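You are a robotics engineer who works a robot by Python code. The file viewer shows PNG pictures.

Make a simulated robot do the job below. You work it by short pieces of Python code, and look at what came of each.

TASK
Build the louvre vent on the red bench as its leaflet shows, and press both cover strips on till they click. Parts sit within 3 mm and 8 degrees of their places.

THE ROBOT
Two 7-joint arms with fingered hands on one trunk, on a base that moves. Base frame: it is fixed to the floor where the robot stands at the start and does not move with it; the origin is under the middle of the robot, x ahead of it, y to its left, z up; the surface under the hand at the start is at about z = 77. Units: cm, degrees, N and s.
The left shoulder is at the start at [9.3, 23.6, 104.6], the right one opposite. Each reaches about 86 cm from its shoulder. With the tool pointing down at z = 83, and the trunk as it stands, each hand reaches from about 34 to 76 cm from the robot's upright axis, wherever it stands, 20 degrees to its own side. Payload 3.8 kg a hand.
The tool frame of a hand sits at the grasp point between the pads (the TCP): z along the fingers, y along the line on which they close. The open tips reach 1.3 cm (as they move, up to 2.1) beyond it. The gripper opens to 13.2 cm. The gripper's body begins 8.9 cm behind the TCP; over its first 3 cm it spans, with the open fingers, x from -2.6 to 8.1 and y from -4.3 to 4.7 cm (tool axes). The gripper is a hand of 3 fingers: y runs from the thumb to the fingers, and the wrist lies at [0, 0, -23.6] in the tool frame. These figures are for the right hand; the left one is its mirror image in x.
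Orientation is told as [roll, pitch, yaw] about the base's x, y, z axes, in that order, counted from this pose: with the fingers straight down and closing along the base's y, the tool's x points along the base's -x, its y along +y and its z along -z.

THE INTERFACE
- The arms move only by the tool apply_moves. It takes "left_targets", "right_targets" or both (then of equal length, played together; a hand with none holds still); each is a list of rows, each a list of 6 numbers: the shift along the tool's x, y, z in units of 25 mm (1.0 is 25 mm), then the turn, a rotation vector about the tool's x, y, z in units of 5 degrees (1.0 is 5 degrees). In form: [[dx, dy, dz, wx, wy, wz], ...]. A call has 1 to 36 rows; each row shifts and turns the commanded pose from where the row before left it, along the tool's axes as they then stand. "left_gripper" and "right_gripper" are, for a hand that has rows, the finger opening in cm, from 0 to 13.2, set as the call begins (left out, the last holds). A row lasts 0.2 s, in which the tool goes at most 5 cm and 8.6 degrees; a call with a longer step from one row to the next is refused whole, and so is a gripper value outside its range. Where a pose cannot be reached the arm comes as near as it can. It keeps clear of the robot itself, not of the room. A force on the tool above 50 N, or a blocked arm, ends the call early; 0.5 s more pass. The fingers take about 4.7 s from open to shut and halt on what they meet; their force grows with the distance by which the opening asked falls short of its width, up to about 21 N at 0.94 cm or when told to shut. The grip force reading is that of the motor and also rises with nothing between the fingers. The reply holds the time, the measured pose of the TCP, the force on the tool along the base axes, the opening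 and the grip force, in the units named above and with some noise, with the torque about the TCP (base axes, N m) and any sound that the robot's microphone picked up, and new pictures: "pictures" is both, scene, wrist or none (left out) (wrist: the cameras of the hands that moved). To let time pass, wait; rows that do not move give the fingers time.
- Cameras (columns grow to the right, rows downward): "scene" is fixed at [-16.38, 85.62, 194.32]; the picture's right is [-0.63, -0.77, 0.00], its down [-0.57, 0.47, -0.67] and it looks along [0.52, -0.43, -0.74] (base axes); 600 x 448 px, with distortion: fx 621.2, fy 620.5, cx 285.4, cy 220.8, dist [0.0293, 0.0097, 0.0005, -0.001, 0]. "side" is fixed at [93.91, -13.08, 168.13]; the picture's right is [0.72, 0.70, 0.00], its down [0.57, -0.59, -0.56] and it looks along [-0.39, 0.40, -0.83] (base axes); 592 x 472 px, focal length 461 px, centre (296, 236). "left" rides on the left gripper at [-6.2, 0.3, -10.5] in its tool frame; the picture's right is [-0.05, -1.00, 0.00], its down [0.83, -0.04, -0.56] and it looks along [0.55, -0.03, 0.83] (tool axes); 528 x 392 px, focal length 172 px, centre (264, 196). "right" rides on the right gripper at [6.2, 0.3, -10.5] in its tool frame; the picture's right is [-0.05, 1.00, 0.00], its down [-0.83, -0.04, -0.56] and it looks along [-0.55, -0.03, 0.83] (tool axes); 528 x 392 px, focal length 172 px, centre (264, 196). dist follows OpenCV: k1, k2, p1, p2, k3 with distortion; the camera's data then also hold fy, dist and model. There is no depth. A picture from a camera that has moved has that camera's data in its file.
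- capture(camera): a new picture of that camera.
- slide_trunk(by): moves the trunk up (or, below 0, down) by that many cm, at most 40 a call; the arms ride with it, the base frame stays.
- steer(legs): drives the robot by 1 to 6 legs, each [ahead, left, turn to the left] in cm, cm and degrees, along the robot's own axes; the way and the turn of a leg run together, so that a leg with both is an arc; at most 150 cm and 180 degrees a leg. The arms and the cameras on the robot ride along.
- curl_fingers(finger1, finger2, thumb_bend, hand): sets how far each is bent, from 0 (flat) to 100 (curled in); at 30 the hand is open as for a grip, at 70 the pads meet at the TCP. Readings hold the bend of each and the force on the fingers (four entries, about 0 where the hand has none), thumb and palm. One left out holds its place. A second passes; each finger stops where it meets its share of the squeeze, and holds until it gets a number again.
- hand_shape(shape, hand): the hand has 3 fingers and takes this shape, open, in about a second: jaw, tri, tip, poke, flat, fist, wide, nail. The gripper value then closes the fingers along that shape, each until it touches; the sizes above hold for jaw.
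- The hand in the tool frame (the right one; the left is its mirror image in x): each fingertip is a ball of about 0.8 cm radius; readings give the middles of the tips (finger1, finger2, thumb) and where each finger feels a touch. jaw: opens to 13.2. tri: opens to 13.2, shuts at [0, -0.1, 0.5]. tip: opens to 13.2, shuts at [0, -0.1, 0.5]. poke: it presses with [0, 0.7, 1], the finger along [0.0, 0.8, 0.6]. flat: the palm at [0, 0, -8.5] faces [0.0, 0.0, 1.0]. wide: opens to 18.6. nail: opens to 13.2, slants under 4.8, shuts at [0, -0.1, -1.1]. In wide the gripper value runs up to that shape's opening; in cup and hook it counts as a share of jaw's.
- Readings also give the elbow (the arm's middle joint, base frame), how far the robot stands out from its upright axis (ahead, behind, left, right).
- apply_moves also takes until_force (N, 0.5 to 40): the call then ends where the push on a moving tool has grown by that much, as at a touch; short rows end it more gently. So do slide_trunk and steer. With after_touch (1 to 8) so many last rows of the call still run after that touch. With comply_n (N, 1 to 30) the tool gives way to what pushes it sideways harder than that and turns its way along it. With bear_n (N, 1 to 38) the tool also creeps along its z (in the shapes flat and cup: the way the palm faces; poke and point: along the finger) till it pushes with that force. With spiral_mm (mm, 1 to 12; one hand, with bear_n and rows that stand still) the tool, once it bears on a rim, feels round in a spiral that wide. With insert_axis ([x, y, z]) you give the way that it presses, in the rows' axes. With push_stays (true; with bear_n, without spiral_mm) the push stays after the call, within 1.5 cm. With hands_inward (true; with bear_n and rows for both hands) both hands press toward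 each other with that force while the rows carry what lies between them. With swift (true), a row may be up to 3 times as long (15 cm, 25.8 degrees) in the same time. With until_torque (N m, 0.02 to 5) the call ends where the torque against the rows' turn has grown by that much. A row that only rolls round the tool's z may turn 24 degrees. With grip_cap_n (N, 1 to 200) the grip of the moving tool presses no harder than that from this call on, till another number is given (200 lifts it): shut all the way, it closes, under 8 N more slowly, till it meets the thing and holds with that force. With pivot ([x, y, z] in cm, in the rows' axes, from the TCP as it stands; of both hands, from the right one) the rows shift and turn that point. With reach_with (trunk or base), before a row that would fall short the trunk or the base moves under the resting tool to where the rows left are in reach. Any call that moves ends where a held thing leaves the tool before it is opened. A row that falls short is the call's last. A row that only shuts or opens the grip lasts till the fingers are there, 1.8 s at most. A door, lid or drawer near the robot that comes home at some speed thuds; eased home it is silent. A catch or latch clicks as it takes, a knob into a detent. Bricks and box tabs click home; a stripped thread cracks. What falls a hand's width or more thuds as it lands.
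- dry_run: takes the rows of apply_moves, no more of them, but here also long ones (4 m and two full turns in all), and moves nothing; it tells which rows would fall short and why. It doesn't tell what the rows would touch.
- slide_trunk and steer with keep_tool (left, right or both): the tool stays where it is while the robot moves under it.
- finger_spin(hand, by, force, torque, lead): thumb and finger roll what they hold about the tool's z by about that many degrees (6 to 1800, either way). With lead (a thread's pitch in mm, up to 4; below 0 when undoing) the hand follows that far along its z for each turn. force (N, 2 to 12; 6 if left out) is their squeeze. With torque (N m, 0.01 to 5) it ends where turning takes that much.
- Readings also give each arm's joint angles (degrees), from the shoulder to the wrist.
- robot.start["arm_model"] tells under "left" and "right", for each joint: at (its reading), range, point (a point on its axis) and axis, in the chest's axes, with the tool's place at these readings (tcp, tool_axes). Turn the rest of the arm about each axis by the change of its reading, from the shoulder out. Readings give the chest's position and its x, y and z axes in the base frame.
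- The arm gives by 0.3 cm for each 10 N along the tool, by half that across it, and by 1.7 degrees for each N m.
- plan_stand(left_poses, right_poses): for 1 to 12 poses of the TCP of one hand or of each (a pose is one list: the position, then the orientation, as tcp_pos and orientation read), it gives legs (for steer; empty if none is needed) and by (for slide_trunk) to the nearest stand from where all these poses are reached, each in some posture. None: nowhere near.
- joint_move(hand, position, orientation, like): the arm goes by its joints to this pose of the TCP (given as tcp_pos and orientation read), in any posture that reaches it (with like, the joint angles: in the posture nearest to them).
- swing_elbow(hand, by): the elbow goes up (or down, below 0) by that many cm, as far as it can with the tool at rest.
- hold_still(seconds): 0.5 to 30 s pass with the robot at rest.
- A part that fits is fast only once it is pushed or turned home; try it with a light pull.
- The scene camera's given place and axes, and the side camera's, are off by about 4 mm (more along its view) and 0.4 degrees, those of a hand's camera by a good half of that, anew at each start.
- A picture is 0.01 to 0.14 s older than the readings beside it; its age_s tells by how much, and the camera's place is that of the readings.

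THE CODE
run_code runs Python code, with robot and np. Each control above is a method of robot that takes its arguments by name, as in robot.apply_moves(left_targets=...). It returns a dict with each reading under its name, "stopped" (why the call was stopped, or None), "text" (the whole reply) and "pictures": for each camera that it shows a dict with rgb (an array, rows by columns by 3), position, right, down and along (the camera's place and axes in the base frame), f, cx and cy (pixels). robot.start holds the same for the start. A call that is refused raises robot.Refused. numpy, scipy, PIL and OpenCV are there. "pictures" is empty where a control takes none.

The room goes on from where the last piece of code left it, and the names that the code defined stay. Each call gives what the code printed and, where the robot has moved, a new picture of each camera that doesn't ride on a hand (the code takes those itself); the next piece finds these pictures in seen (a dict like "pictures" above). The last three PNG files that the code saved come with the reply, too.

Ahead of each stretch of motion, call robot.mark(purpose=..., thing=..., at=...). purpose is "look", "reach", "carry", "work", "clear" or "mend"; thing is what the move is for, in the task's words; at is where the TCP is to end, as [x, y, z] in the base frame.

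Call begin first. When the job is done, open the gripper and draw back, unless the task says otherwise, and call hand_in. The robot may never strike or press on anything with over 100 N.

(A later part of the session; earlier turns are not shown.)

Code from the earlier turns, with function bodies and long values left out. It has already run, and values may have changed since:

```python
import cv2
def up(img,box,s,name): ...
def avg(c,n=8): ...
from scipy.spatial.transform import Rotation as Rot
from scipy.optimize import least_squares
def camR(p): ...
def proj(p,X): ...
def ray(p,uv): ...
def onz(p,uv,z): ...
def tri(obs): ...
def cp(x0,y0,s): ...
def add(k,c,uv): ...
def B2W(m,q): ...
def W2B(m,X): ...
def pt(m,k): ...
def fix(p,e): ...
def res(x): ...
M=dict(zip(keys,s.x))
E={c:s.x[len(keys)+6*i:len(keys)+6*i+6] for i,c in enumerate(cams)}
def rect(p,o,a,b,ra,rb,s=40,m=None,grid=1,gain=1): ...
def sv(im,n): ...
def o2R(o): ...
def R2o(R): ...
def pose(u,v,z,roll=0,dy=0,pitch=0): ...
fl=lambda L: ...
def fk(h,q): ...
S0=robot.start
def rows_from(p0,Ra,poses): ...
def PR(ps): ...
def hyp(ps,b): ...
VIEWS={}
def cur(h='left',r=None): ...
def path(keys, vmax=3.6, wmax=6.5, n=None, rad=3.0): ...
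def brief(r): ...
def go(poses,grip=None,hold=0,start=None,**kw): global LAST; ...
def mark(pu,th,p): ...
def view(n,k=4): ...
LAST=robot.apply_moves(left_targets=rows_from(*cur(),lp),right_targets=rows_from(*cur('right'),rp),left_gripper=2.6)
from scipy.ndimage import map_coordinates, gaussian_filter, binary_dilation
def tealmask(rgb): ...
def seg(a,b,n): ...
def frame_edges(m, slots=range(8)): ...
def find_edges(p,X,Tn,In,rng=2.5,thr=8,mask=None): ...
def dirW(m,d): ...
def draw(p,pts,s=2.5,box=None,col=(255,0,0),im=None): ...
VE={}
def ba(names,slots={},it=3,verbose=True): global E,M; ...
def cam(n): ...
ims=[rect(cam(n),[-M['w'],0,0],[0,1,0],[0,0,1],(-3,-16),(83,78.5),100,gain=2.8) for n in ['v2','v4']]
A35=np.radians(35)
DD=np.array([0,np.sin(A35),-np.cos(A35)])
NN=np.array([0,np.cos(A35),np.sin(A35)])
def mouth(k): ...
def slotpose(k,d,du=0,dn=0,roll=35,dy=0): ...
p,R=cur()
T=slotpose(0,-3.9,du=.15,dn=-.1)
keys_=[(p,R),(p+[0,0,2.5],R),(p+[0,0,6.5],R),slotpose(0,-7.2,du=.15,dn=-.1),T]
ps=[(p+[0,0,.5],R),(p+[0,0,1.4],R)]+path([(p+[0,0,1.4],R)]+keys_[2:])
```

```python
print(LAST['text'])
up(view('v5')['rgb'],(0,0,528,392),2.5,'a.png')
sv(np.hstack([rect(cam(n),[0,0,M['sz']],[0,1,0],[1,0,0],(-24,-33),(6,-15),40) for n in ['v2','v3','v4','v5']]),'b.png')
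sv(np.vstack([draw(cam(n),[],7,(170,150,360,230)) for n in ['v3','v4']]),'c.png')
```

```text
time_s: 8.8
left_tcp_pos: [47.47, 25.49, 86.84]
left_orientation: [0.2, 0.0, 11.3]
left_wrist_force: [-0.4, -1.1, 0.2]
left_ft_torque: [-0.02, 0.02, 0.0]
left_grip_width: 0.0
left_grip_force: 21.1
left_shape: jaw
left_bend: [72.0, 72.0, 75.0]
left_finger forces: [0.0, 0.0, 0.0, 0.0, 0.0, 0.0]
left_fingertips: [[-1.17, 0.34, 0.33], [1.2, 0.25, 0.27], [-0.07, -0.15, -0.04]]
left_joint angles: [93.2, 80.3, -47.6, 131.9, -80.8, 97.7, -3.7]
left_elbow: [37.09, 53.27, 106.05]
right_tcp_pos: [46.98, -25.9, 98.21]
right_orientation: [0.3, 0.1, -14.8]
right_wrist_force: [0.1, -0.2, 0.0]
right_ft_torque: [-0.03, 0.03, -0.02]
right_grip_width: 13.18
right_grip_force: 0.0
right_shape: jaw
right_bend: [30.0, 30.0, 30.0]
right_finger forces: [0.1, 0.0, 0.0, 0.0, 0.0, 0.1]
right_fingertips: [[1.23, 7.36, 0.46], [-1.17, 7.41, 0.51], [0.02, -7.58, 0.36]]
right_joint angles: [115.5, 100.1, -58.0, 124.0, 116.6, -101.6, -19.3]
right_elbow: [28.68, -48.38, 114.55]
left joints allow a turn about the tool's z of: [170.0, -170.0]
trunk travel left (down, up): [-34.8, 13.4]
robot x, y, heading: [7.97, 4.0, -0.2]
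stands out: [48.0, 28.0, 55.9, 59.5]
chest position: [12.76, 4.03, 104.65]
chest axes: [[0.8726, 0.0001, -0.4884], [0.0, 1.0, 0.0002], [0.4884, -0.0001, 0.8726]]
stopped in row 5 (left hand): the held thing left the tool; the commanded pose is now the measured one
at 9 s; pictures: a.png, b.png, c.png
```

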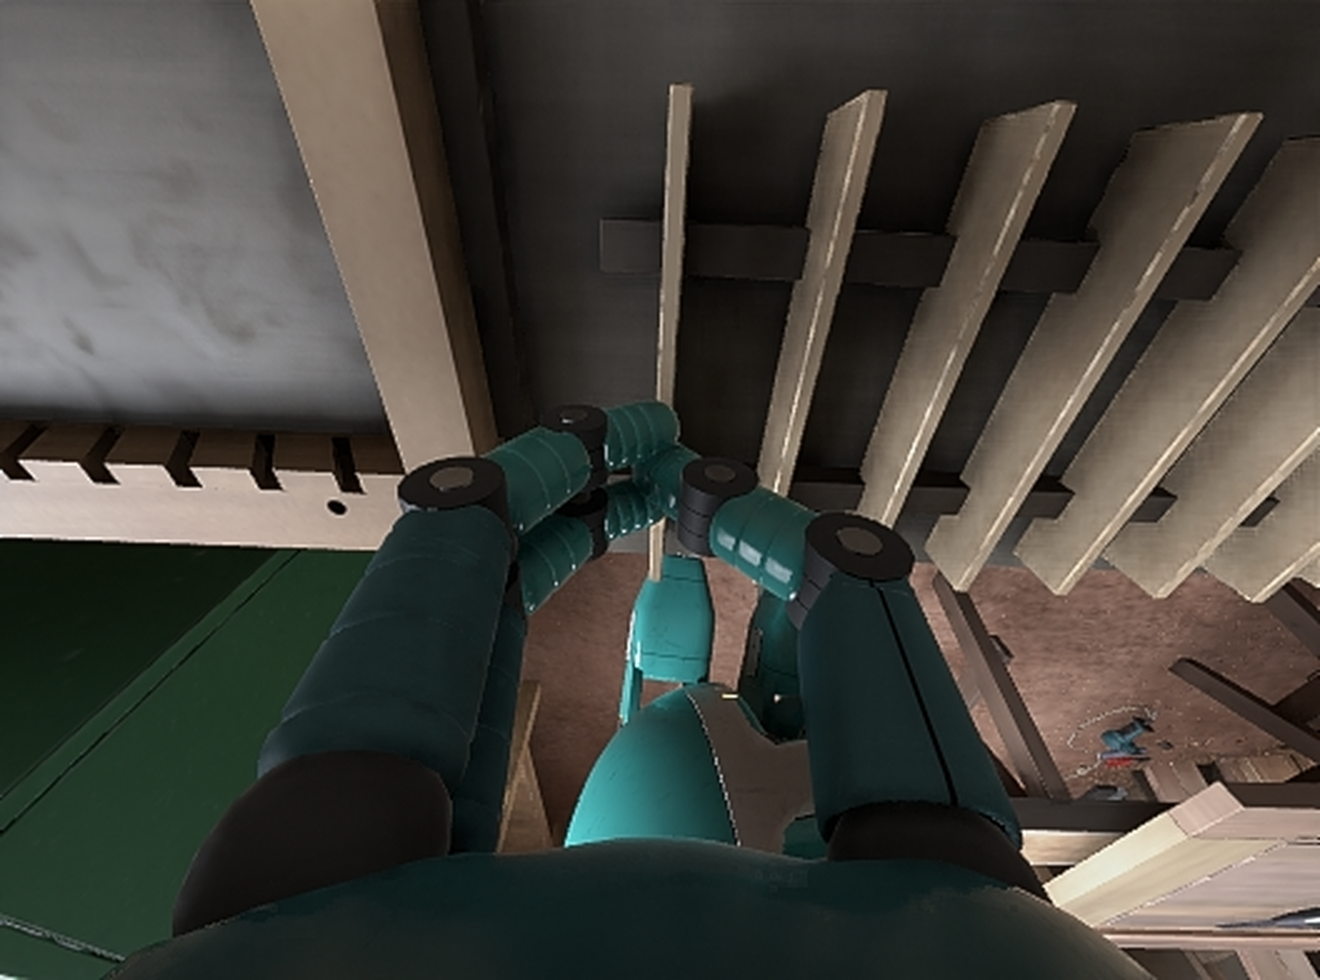

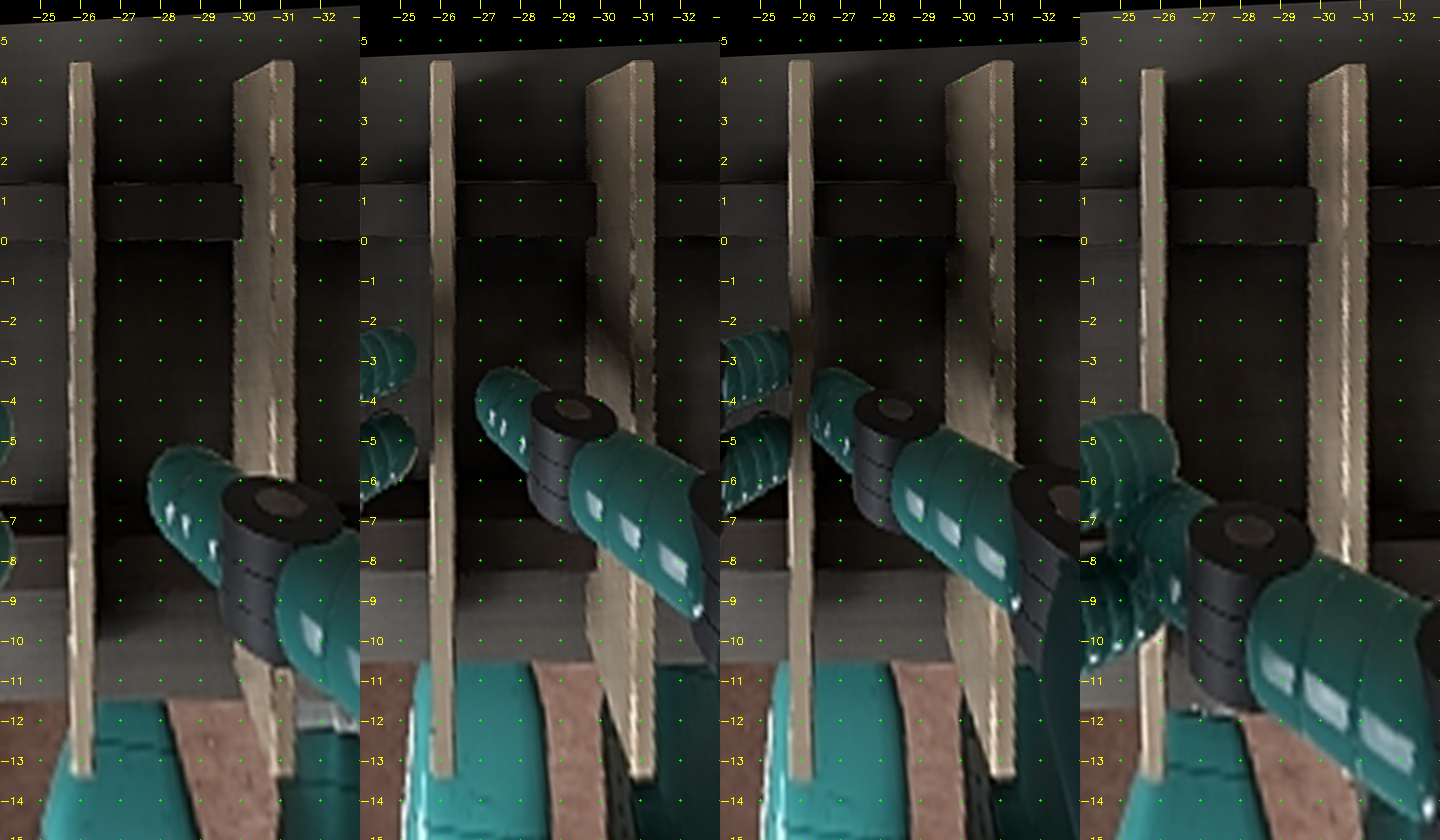

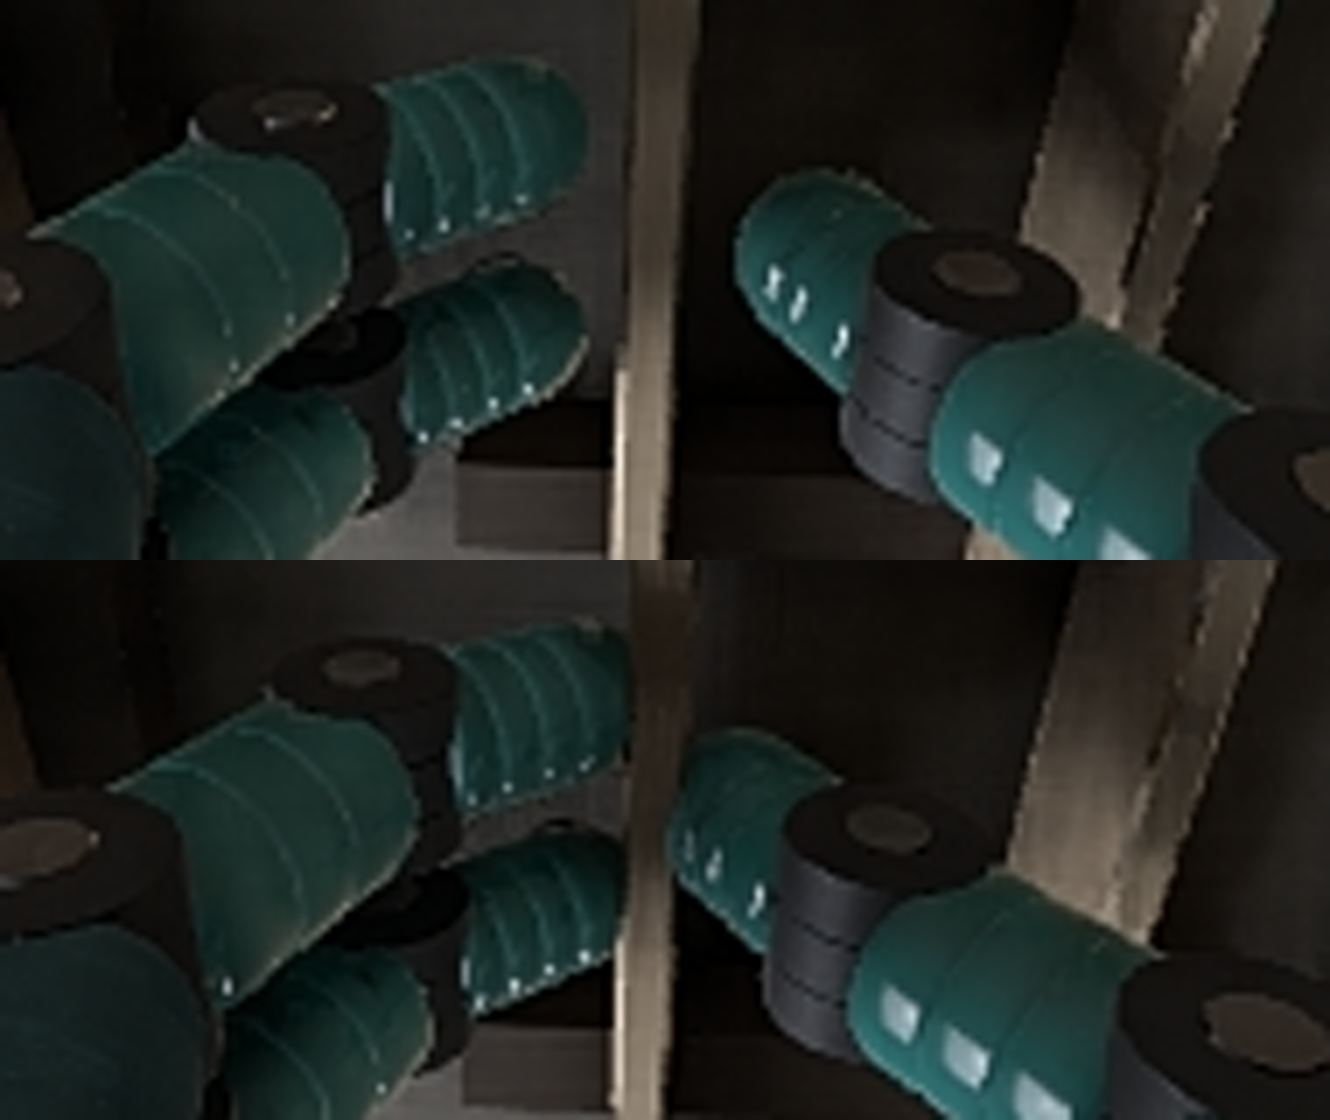

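```python
def locate(n,slots=range(8),sig=np.array([.15,.15,.15,.3,.3,.3])):
    p=VIEWS[n][0];e=np.zeros(6);X,Tn,In=frame_edges(M,slots);Xw=B2W(M,X)
    for rg in (4,2,1.5):
        uv,nn,ok=find_edges(fix(p,E['left']+e),Xw,dirW(M,Tn),dirW(M,In),rng=rg)
        def res(e):
            d=np.sum((proj(fix(p,E['left']+e),Xw[ok])-uv[ok])*nn[ok],1)/.4
            return np.r_[np.sign(d)*np.sqrt(np.log1p(d*d))*.6,e/sig]
        e=least_squares(res,e).x
    VE[n]=e;return e,uv[ok]
print(locate('v5')[0], VIEWS['v5'][0]['position'],cur()[0]+cur()[1]@[-6.2,.3,-10.5])
def brief(r):
    p,R=cur('left',r);o=R2o(R);F=np.array(r.get('left_mean force',r['left_wrist_force']))
    print('t',r['time_s'],'B',W2B(M,p),'o',o-[0,0,M['yaw']],'Ftool',(R.T@F).round(1),'mean' if 'left_mean force' in r else '','Ttool',(R.T@r['left_ft_torque']).round(2),'w',r['left_grip_width'],'gf',r['left_grip_force'],'ff',r['left_finger forces'],'touch',r.get('left_touch'),'stop',r['stopped'])
    for k in r:
        if k not in S0 and not any(s in k for s in ('allow a turn','mean force','left_touch','stopped in')): print('   ',k,r[k])
T=PR(pose(M['ru']-.1,M['rv']+.03,81.55))
mark('mend','first slat',T[0])
go(path([cur(),T],vmax=2,n=7),grip=1.8)
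view('v6')
go([],grip=0,hold=3,grip_cap_n=12)
view('v7');print(LAST['left_fingertips'],LAST['left_bend'])
p,R=cur()
mark('carry','first slat',p+[0,0,.5])
go([(p+[0,0,.25],R),(p+[0,0,.5],R)],hold=2)
view('v8');print(LAST['left_fingertips'],LAST['left_bend'])
sv(np.hstack([draw(cam(n),[],3.5,(200,0,330,290)) for n in ['v6','v7','v8']]),'c.png')
```

```text
[ 0.154 -0.016 -0.031 -0.063  0.03  -0.04 ] [53.45 27.17 97.25] [53.498 26.963 97.341]
t 10.6 B [ -4.569 -25.856  81.66 ] o [ 0.     0.1   -0.416] Ftool [-1.5 -0.8 -0.1]  Ttool [0.02 0.   0.04] w 1.89 gf 0.1 ff [0.1, 0.0, 0.1, 0.0, 0.0, 0.1] touch None stop None
t 12.1 B [ -4.565 -25.837  81.67 ] o [ 0.2    0.1   -0.216] Ftool [ 0.1  0.2 -0.2] mean Ttool [-0.04 -0.04  0.03] w 0.0 gf 11.9 ff [5.3, 6.4, 0.0, 0.1, 11.6, 0.1] touch [[-1.17, 0.2, 0.53], [1.12, 0.18, 0.48], [-0.01, -0.48, 0.42]] stop None
[[-1.25, 0.78, 0.48], [1.23, 0.81, 0.65], [0.04, -1.02, 0.45]] [70.0, 70.0, 69.0]
t 13.0 B [ -4.594 -25.78   81.92 ] o [ 0.2   -0.    -0.216] Ftool [ 0.2 -0.3  0.2] mean Ttool [-0.01 -0.02  0.02] w 0.0 gf 12.0 ff [5.4, 6.3, 0.0, 0.1, 11.8, 0.0] touch [[-1.29, 0.29, 0.46], [1.06, 0.22, 0.53], [0.02, -0.41, 0.5]] stop None
[[-1.25, 0.78, 0.48], [1.23, 0.81, 0.65], [0.04, -1.02, 0.45]] [70.0, 70.0, 69.0]
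at 13 s; pictures: scene, side, c.png
```

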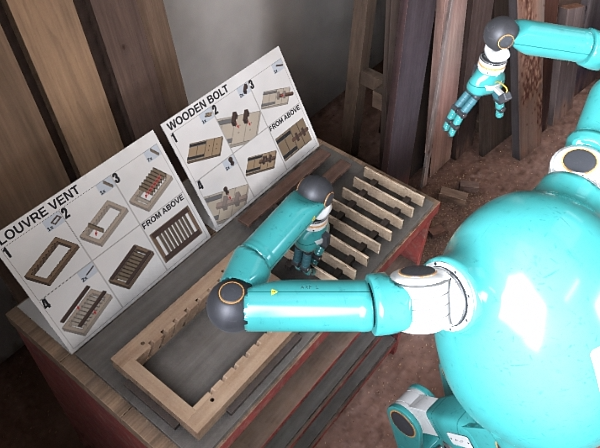

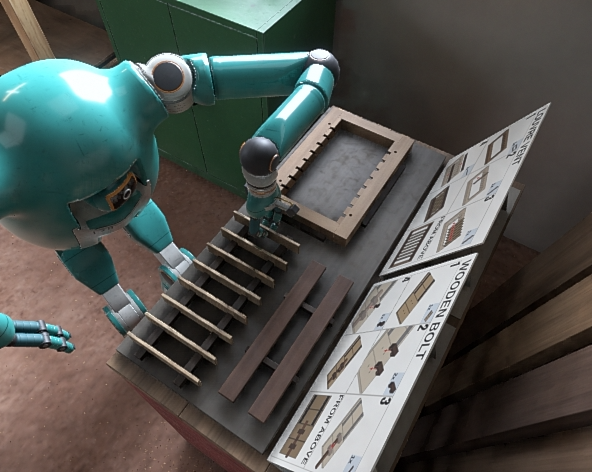

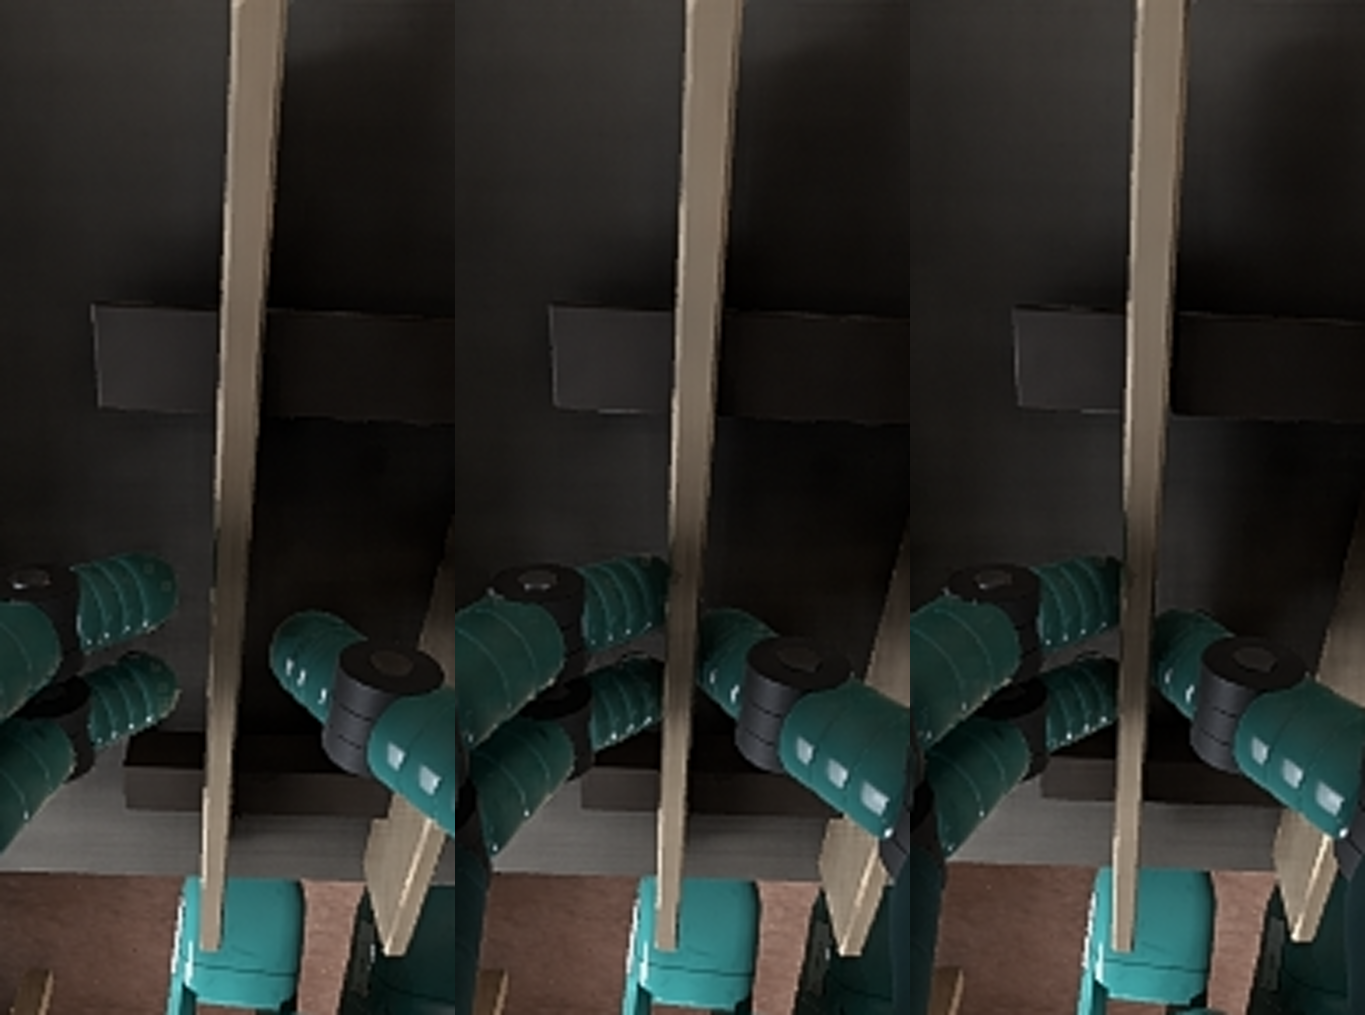

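```python
for n,(p,r) in VIEWS.items():
    t,R=cur('left',r)
    print(n,R.T@(p['position']-t),(camR(p)@R).ravel(),p['age_s'])
```

```text
v0 [ -6.25    0.242 -10.24 ] [-0.052 -0.999  0.002  0.831 -0.045 -0.555  0.554 -0.027  0.832] 0.039
v1 [ -6.31    0.352 -10.361] [-0.051 -0.999  0.003  0.831 -0.044 -0.555  0.554 -0.026  0.832] 0.034
v2 [ -6.312   0.184 -10.452] [-0.053 -0.999 -0.     0.832 -0.044 -0.554  0.553 -0.029  0.833] 0.037
v3 [ -6.156   0.148 -10.571] [-0.052 -0.999  0.001  0.831 -0.044 -0.555  0.554 -0.028  0.832] 0.022
v4 [ -6.163   0.148 -10.56 ] [-0.051 -0.999 -0.     0.83  -0.042 -0.556  0.555 -0.029  0.831] 0.023
v5 [ -6.193   0.512 -10.408] [-0.051 -0.999  0.     0.831 -0.043 -0.555  0.555 -0.028  0.832] 0.021
v6 [ -6.231   0.221 -10.371] [-0.054 -0.999  0.003  0.831 -0.046 -0.555  0.554 -0.028  0.832] 0.039
v7 [ -6.222   0.237 -10.37 ] [-0.051 -0.999 -0.001  0.831 -0.042 -0.555  0.554 -0.029  0.832] 0.023
v8 [ -6.362   0.336 -10.539] [-0.051 -0.999 -0.002  0.83  -0.041 -0.556  0.555 -0.029  0.831] 0.028
at 13 s; pictures: none, as the robot has not moved
```

```python
CAMT=np.array([-6.22,.28,-10.47]);CAMR=np.mean([camR(p)@cur('left',r)[1] for p,r in VIEWS.values()],0)
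for n,(p,r) in VIEWS.items():
    old=VE.get(n);e,uv=locate(n,sig=np.array([.5,.5,.5,.1,.1,.1]));c=cam(n);t,R=cur('left',r)
    print(n,len(uv),'vision',W2B(M,c['position']-R@CAMT),'reading',W2B(M,t),'picpose',W2B(M,p['position']-R@CAMT),e[3:])
```

```text
v0 268 vision [ -2.568 -13.964 100.241] reading [ -2.608 -13.876 100.36 ] picpose [ -2.586 -13.92  100.131] [-0.009  0.044 -0.052]
v1 266 vision [  6.262 -11.725 100.156] reading [  6.26  -11.775 100.28 ] picpose [  6.363 -11.722 100.171] [ 0.018 -0.012 -0.005]
v2 71 vision [ -4.545 -25.902  85.893] reading [ -4.639 -25.75   85.86 ] picpose [ -4.547 -25.846  85.841] [ 0.003  0.007 -0.01 ]
v3 53 vision [ -4.351 -26.106  82.205] reading [ -4.316 -25.918  82.08 ] picpose [ -4.38  -26.05   82.181] [-0.033 -0.024  0.015]
v4 53 vision [ -4.344 -26.053  82.202] reading [ -4.308 -25.879  82.09 ] picpose [ -4.365 -26.011  82.18 ] [-0.036 -0.024  0.019]
v5 88 vision [ -4.438 -25.823  86.845] reading [ -4.487 -25.853  86.84 ] picpose [ -4.512 -25.62   86.779] [-0.013 -0.    -0.009]
v6 49 vision [ -4.555 -26.007  81.615] reading [ -4.569 -25.856  81.66 ] picpose [ -4.558 -25.915  81.561] [-0.017 -0.01   0.001]
v7 51 vision [ -4.557 -25.972  81.619] reading [ -4.565 -25.837  81.67 ] picpose [ -4.563 -25.879  81.57 ] [-0.017 -0.01  -0.001]
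v8 50 vision [ -4.494 -25.901  82.094] reading [ -4.594 -25.78   81.92 ] picpose [ -4.452 -25.724  81.989] [-0.02  -0.017  0.007]
at 13 s; pictures: none, as the robot has not moved
```

```python
CMD=PR(pose(-4.56,-25.9,82.07,.1,-.2,.05))
LOG=[]
def go(poses,grip=None,hold=0,**kw):
    global LAST,CMD
    rows=rows_from(*CMD,poses)+[[0.]*6]*hold
    if grip is not None: kw['left_gripper']=grip
    LAST=robot.apply_moves(left_targets=rows,**kw);brief(LAST)
    if LAST['stopped'] or any(k in kw for k in ('comply_n','bear_n')): CMD=cur();LOG.append(None)
    elif poses:
        CMD=poses[-1];p,R=cur();d=np.r_[W2B(M,p)-W2B(M,CMD[0]),np.degrees(Rot.from_matrix(CMD[1].T@R).as_rotvec())];LOG.append(d);print('    read-cmd',d.round(2))
    return LAST
def view(n,k=3):
    p=avg('left',k);p['pos0']=p['position'];t,R=CMD;t2,R2=cur()
    p['position']=.6*(t+R@CAMT)+.2*(t2+R2@CAMT)+.2*p['pos0'];p['cmd']=CMD
    VIEWS[n]=(p,LAST);return p
p,R=CMD
T=slotpose(0,-3.4,du=0,dn=.08)
ps=[(p+[0,0,.5],R),(p+[0,0,1.2],R)]+path([(p+[0,0,1.2],R),(p+[0,0,6],R),slotpose(0,-6.8,dn=.08),T])
mark('carry','first slat',T[0])
go(ps)
print(LAST['left_fingertips'])
up(view('v9')['rgb'],(0,0,528,392),2.5,'a.png')
```

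```text
t 16.7 B [-0.13   8.856 84.78 ] o [34.6   -0.     0.184] Ftool [-0.1 -0.3 -0.2]  Ttool [-0.02  0.04 -0.01] w 0.0 gf 12.1 ff [5.9, 6.2, 0.0, 0.1, 12.2, 0.1] touch [[-1.16, 0.24, 0.53], [1.07, 0.22, 0.48], [0.0, -0.35, 0.4]] stop None
    read-cmd [-0.13 -0.06 -0.28  0.4   0.11 -0.15]
[[-1.25, 0.78, 0.48], [1.23, 0.81, 0.65], [0.04, -1.02, 0.45]]
at 17 s; pictures: scene, side, a.png
```

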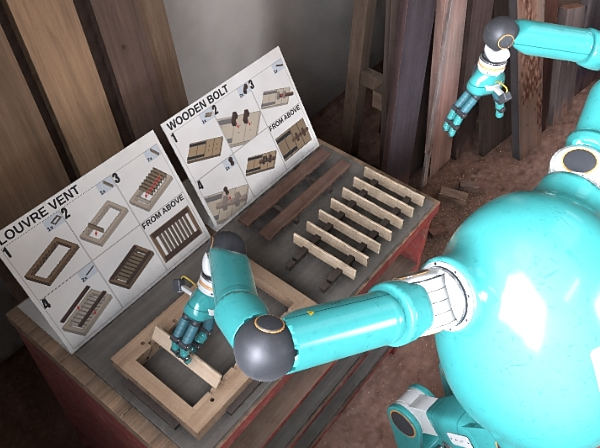

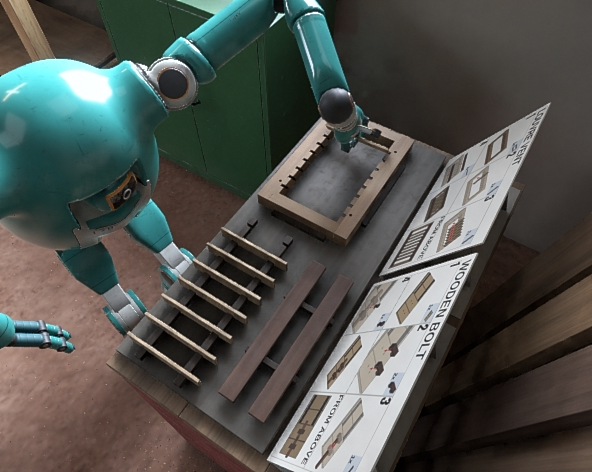

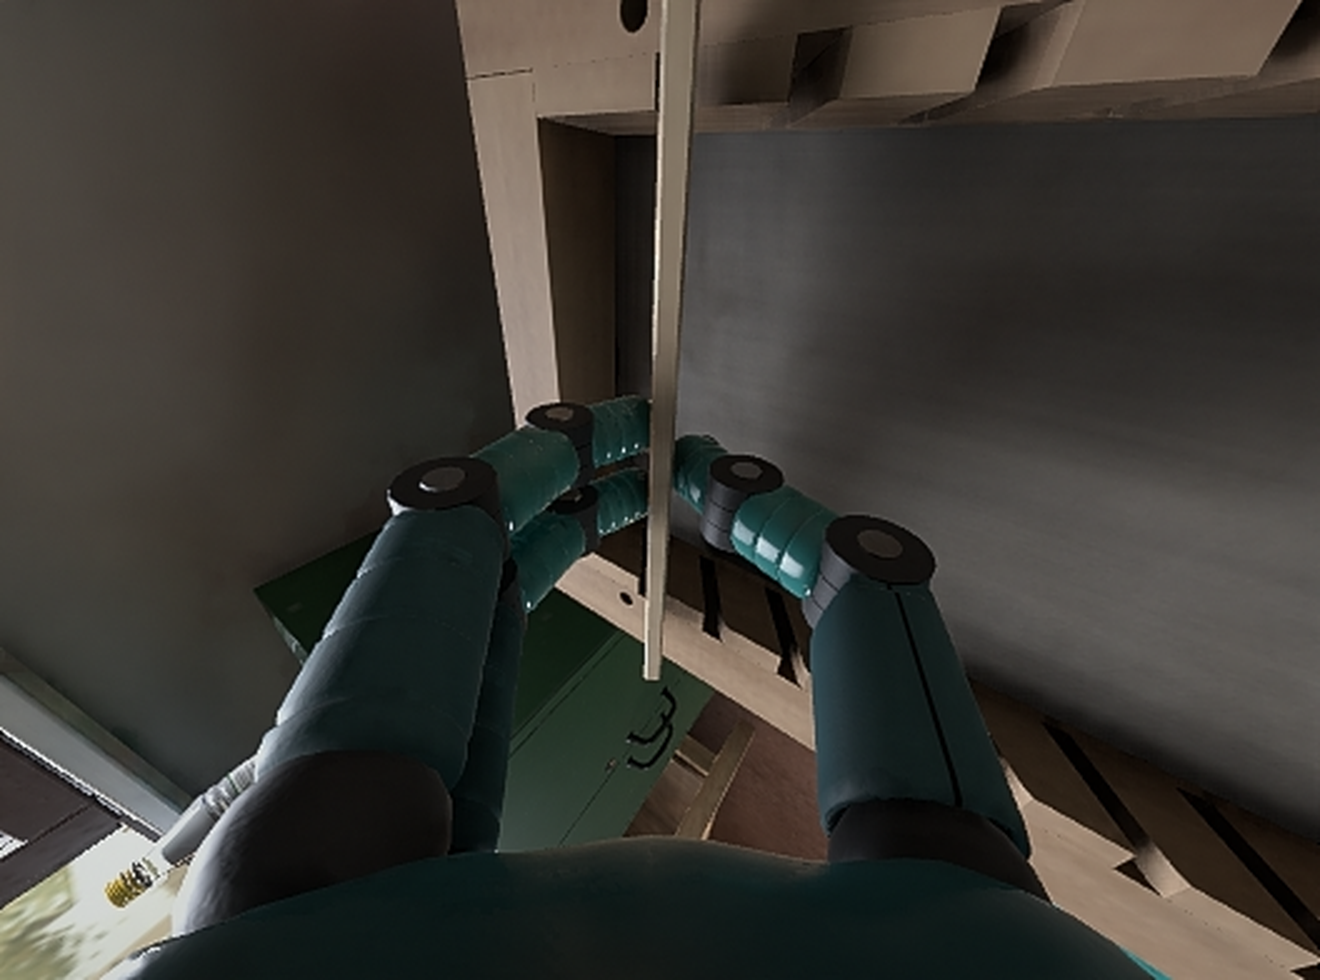

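```python
def frame_edges(m,slots=range(8)):
    z=m['zt'];L=[]
    def A(a,b,n,inn): p,t=seg(a,b,n);L.append((p,t,np.tile(inn,(n,1))))
    for s in (1,-1):
        A([s*m['W'],-17,z],[s*m['W'],17,z],24,[-s,0,0])
        A([-11.5,s*m['L'],z],[11.5,s*m['L'],z],18,[0,-s,0])
        A([-7.3,s*m['l'],z],[7.3,s*m['l'],z],14,[0,s,0])
        A([s*m['w'],12.5,z],[s*m['w'],15,z],4,[s,0,0])
        for k in slots:
            v=m['v0']-k*m['vp']
            A([s*m['w'],v-1.3,z],[s*m['w'],v-2.1,z],2,[s,0,0])
            A([s*m['se'],v-.15,z],[s*m['se'],v+.15,z],2,[s,0,0])
            A([s*8.25,v+m['sw'],z],[s*8.75,v+m['sw'],z],4,[0,1,0])
        for s2 in (1,-1):
            a=np.linspace(0,2*np.pi,12,endpoint=False);d=np.stack([np.cos(a),np.sin(a),0*a],1)
            L.append((np.array([s*m['hu'],s2*m['hv'],z])+m['hr']*d,np.stack([-np.sin(a),np.cos(a),0*a],1),d))
    return [np.vstack(x) for x in zip(*L)]
e,uv=locate('v9');print(e,len(uv));c=cam('v9')
def vistcp(n):
    c=fix(VIEWS[n][0],VE[n]);R=camR(c).T@CAMR;U,_,Vt=np.linalg.svd(R);R=U@Vt;return c['position']-R@CAMT,R
t,R=vistcp('v9');print('vis',W2B(M,t),R2o(R)-[0,0,M['yaw']],'cmd',W2B(M,CMD[0]))
sv(draw(c,uv),'a.png')
def slotimg(c,k,d,s=60,gain=1.6): return rect(c,mouth(k)+d*DD,NN,[1,0,0],(2,-2),(10,-10),s,gain=gain)
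sv(np.hstack([slotimg(c,0,d) for d in (-4.18,-1,0.3)]),'b.png')
sc=avg('scene');sd_=avg('side')
sv(np.hstack([draw(sc,[],8,(140,315,230,400)),draw(sd_,[],8,(320,100,410,185))]),'c.png')
```

```text
[ 0.043 -0.035  0.186  0.036  0.336  0.12 ] 105
vis [-0.147  8.936 84.757] [34.734 -0.062  0.126] cmd [ 0.     8.919 85.064]
at 17 s; pictures: a.png, b.png, c.png
```

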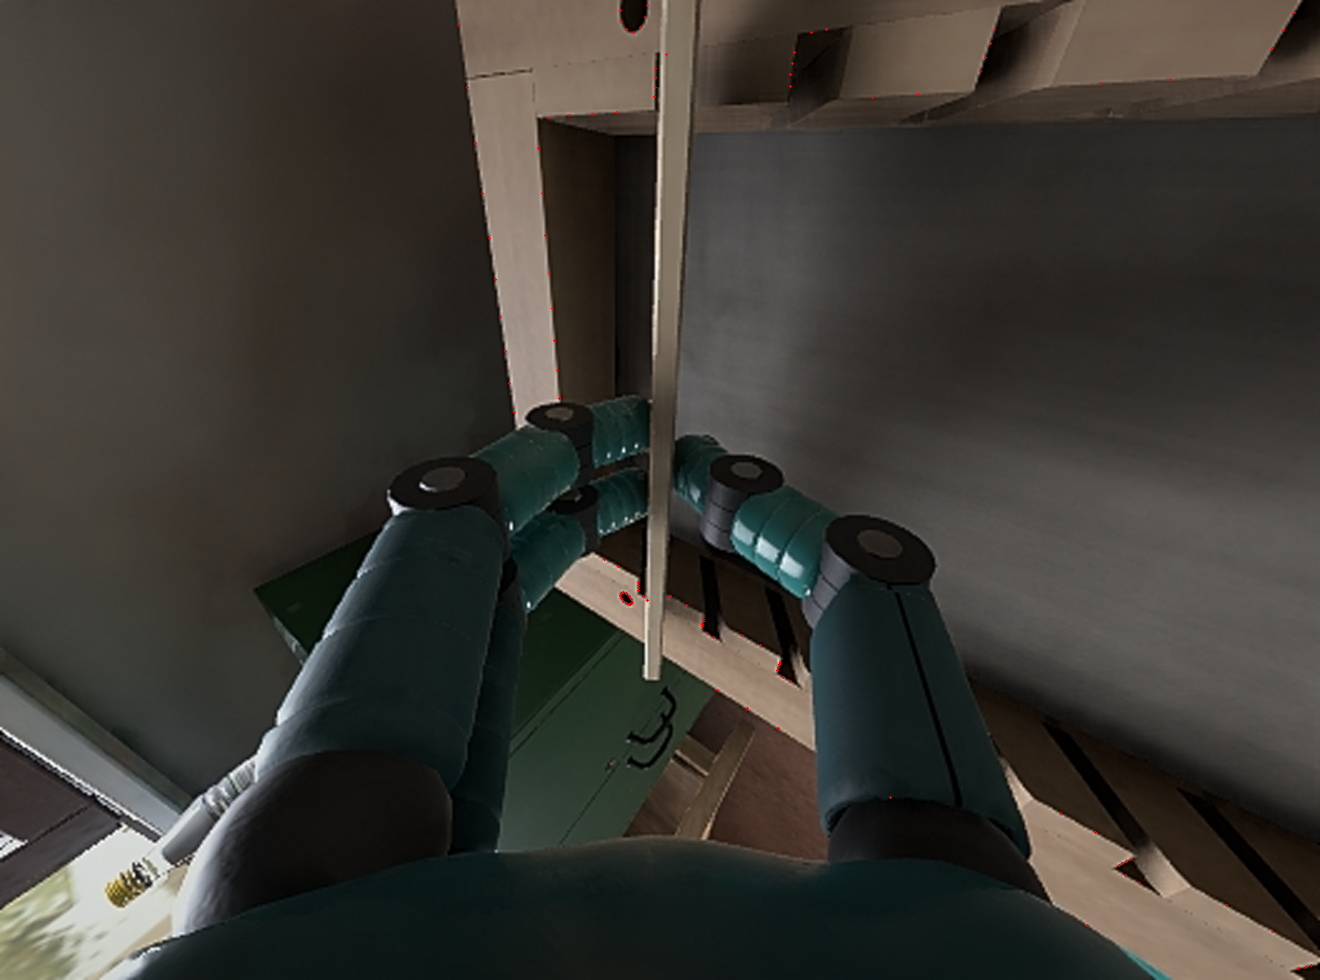

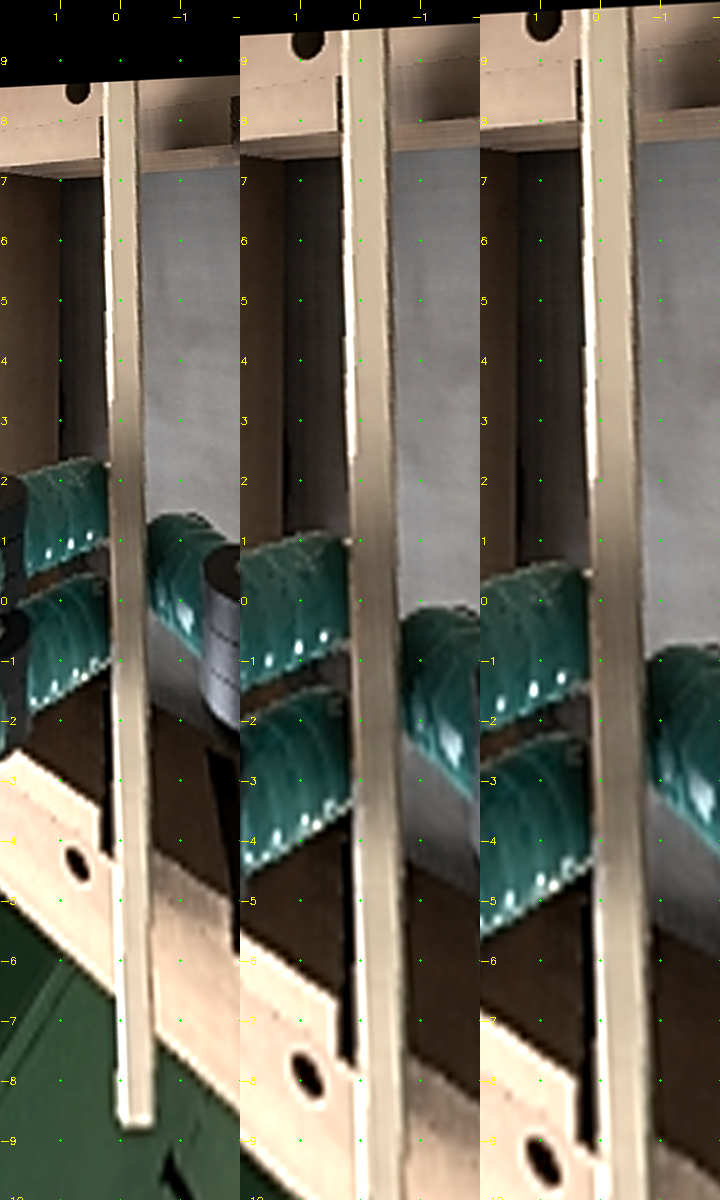

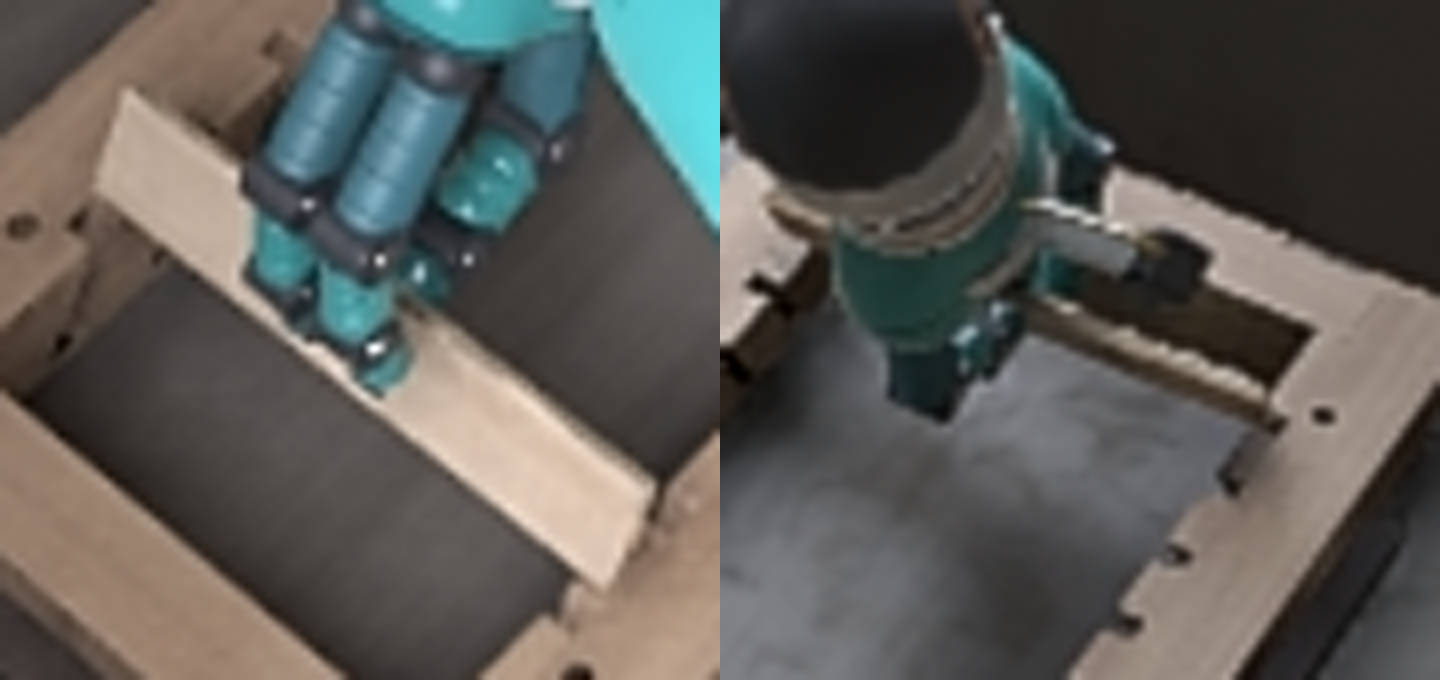

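```python
def toolcam(n):
    p=dict(VIEWS[n][0]);p['position']=CAMT.copy();p['right'],p['down'],p['along']=CAMR;return fix(p,E['left'])
def slat_in_hand(n,z=-.78):
    c=toolcam(n);nomask=np.zeros((392,528),bool);ys={}
    xs=np.r_[np.linspace(-8.2,-3,14),np.linspace(6.8,8.5,10)]
    L=[]
    for s in (1,-1):
        X=np.stack([xs,0*xs-.05+s*.3,0*xs+z],1)
        uv,nn,ok=find_edges(c,X,np.tile([1.,0,0],(len(xs),1)),np.tile([0,-s,0.],(len(xs),1)),rng=5,mask=nomask)
        Y=np.array([onz(c,q,z)[1] for q in uv]);Y[~ok]=np.nan;L.append(Y)
    w=L[0]-L[1];g=np.abs(w-.6)<.1;mid=(L[0]+L[1])/2;k=np.polyfit(xs[g],mid[g],1)
    ends=[]
    for s in (-1,1):
        X=np.array([[s*8.93,np.polyval(k,s*8.93),z]]);t=np.linspace(-1,1,201)
        q=proj(c,X+t[:,None]*[s,k[0]*s,0])-.5;pr=map_coordinates(c['rgb'][...,0].astype(float),[q[:,1],q[:,0]],order=3,mode='nearest')
        dd=pr[:-6]-pr[6:];i=dd.argmax();ends.append(s*(8.93+t[i+3]) if dd[i]>8 else np.nan)
    print(n,'y',round(k[1],3),'yaw',round(np.degrees(k[0]),2),'width',np.nanmedian(w[:14]).round(3),np.nanmedian(w[14:]).round(3),g[:14].sum(),g[14:].sum(),'ends',np.round(ends,3))
    return k,ends
for n in ['v3','v4','v6','v7','v8','v9']:
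    slat_in_hand(n,-.18 if n in('v3','v4') else -.78)
sv(np.vstack([np.hstack([draw(VIEWS[n][0],[],10,b) for n in ['v6','v7','v8','v9']]) for b in [(258,0,290,25),(245,255,277,280)]]),'a.png')
Qs=fix(sc,E['scene'])
sv(rect(Qs,mouth(0)+.17*NN,[1,0,0],DD,(10,-10),(-5,1),65),'b.png')
```

```text
v3 y 0.022 yaw -0.16 width 0.59 0.492 14 4 ends [-8.87  9.11]
v4 y 0.036 yaw -0.08 width 0.605 0.567 14 9 ends [-8.88  9.2 ]
v6 y -0.047 yaw -0.19 width 0.605 0.523 14 10 ends [ nan 9.02]
v7 y -0.055 yaw -0.2 width 0.619 0.527 14 9 ends [nan  9.]
v8 y -0.046 yaw -0.65 width 0.586 0.531 13 8 ends [ nan 9.02]
v9 y -0.032 yaw -0.74 width 0.539 0.127 14 0 ends [ nan 9.02]
at 17 s; pictures: a.png, b.png
```

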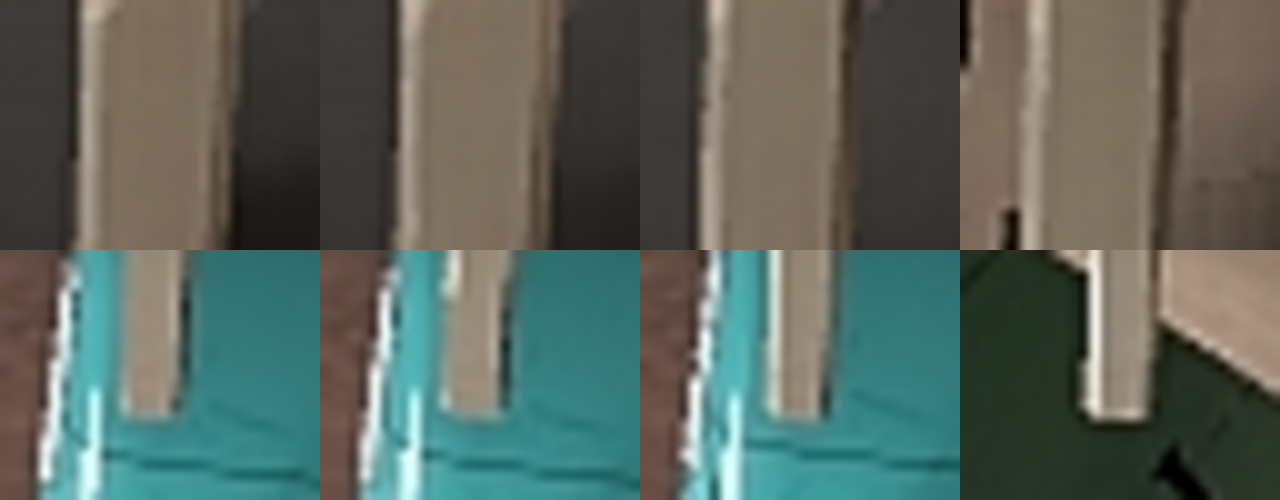

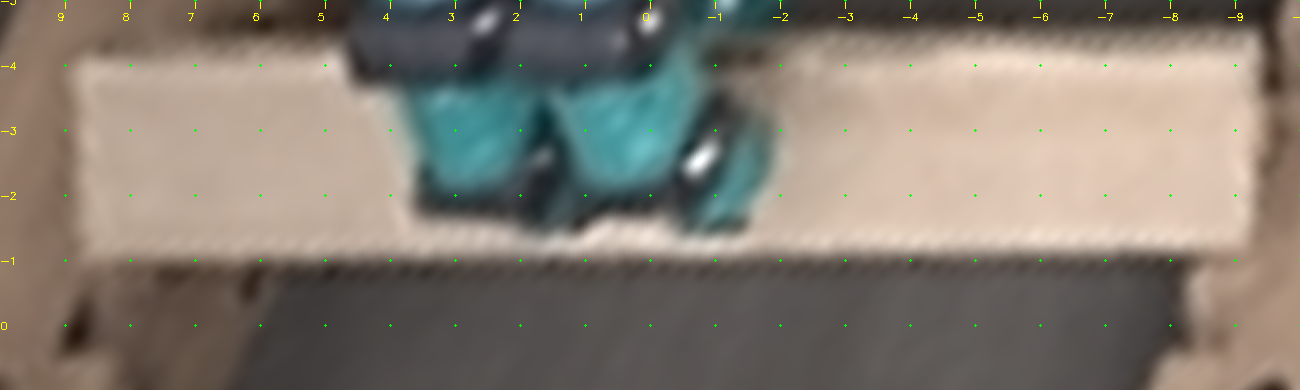

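```python
def tmove(P_,d=(0,0,0),w=(0,0,0)):
    p,R=P_;return p+R@np.array(d,float),R@Rot.from_rotvec(np.radians(w)).as_matrix()
def slotco(k,t):
    q=W2B(M,t)-mouth(k);return np.array([q[0],q@NN,q@DD])
A=tmove(CMD,(-.15,.09,.1),(-.25,0,.83))
ps=[A]+[tmove(A,(0,0,d)) for d in [.2,.4,.6,.8,1.0,1.25,1.55,1.95,2.4,2.85,3.25,3.6,3.85,4.05,4.25,4.45]]
mark('carry','first slat',ps[-2][0])
go(ps,until_force=3)
view('v10');e,uv=locate('v10',range(1,8));t,R=vistcp('v10');print('slot coords vis',slotco(0,t),'read',slotco(0,cur()[0]));slat_in_hand('v10',-.85)
sv(draw(cam('v10'),uv),'a.png')
```

```text
t 19.7 B [ 0.033 10.609 82.72 ] o [35.3    0.4   -0.616] Ftool [ 1.   1.8 -0.2]  Ttool [-0.03 -0.07 -0.03] w 0.04 gf 12.2 ff [7.6, 6.1, 0.0, 0.0, 12.7, 0.0] touch [[-1.26, 0.3, 0.52], [1.04, 0.25, 0.48], [-0.02, -0.32, 0.44]] stop stopped in row 12 (left hand): the force on the tool changed by as much as was asked; the commanded pose now lies on the row's line, as far along as the tool got
slot coords vis [ 0.058  0.232 -0.475] read [ 0.033  0.119 -0.51 ]
v10 y -0.047 yaw -1.58 width 0.604 0.736 11 0 ends [nan nan]
at 20 s; pictures: scene, side, a.png
```

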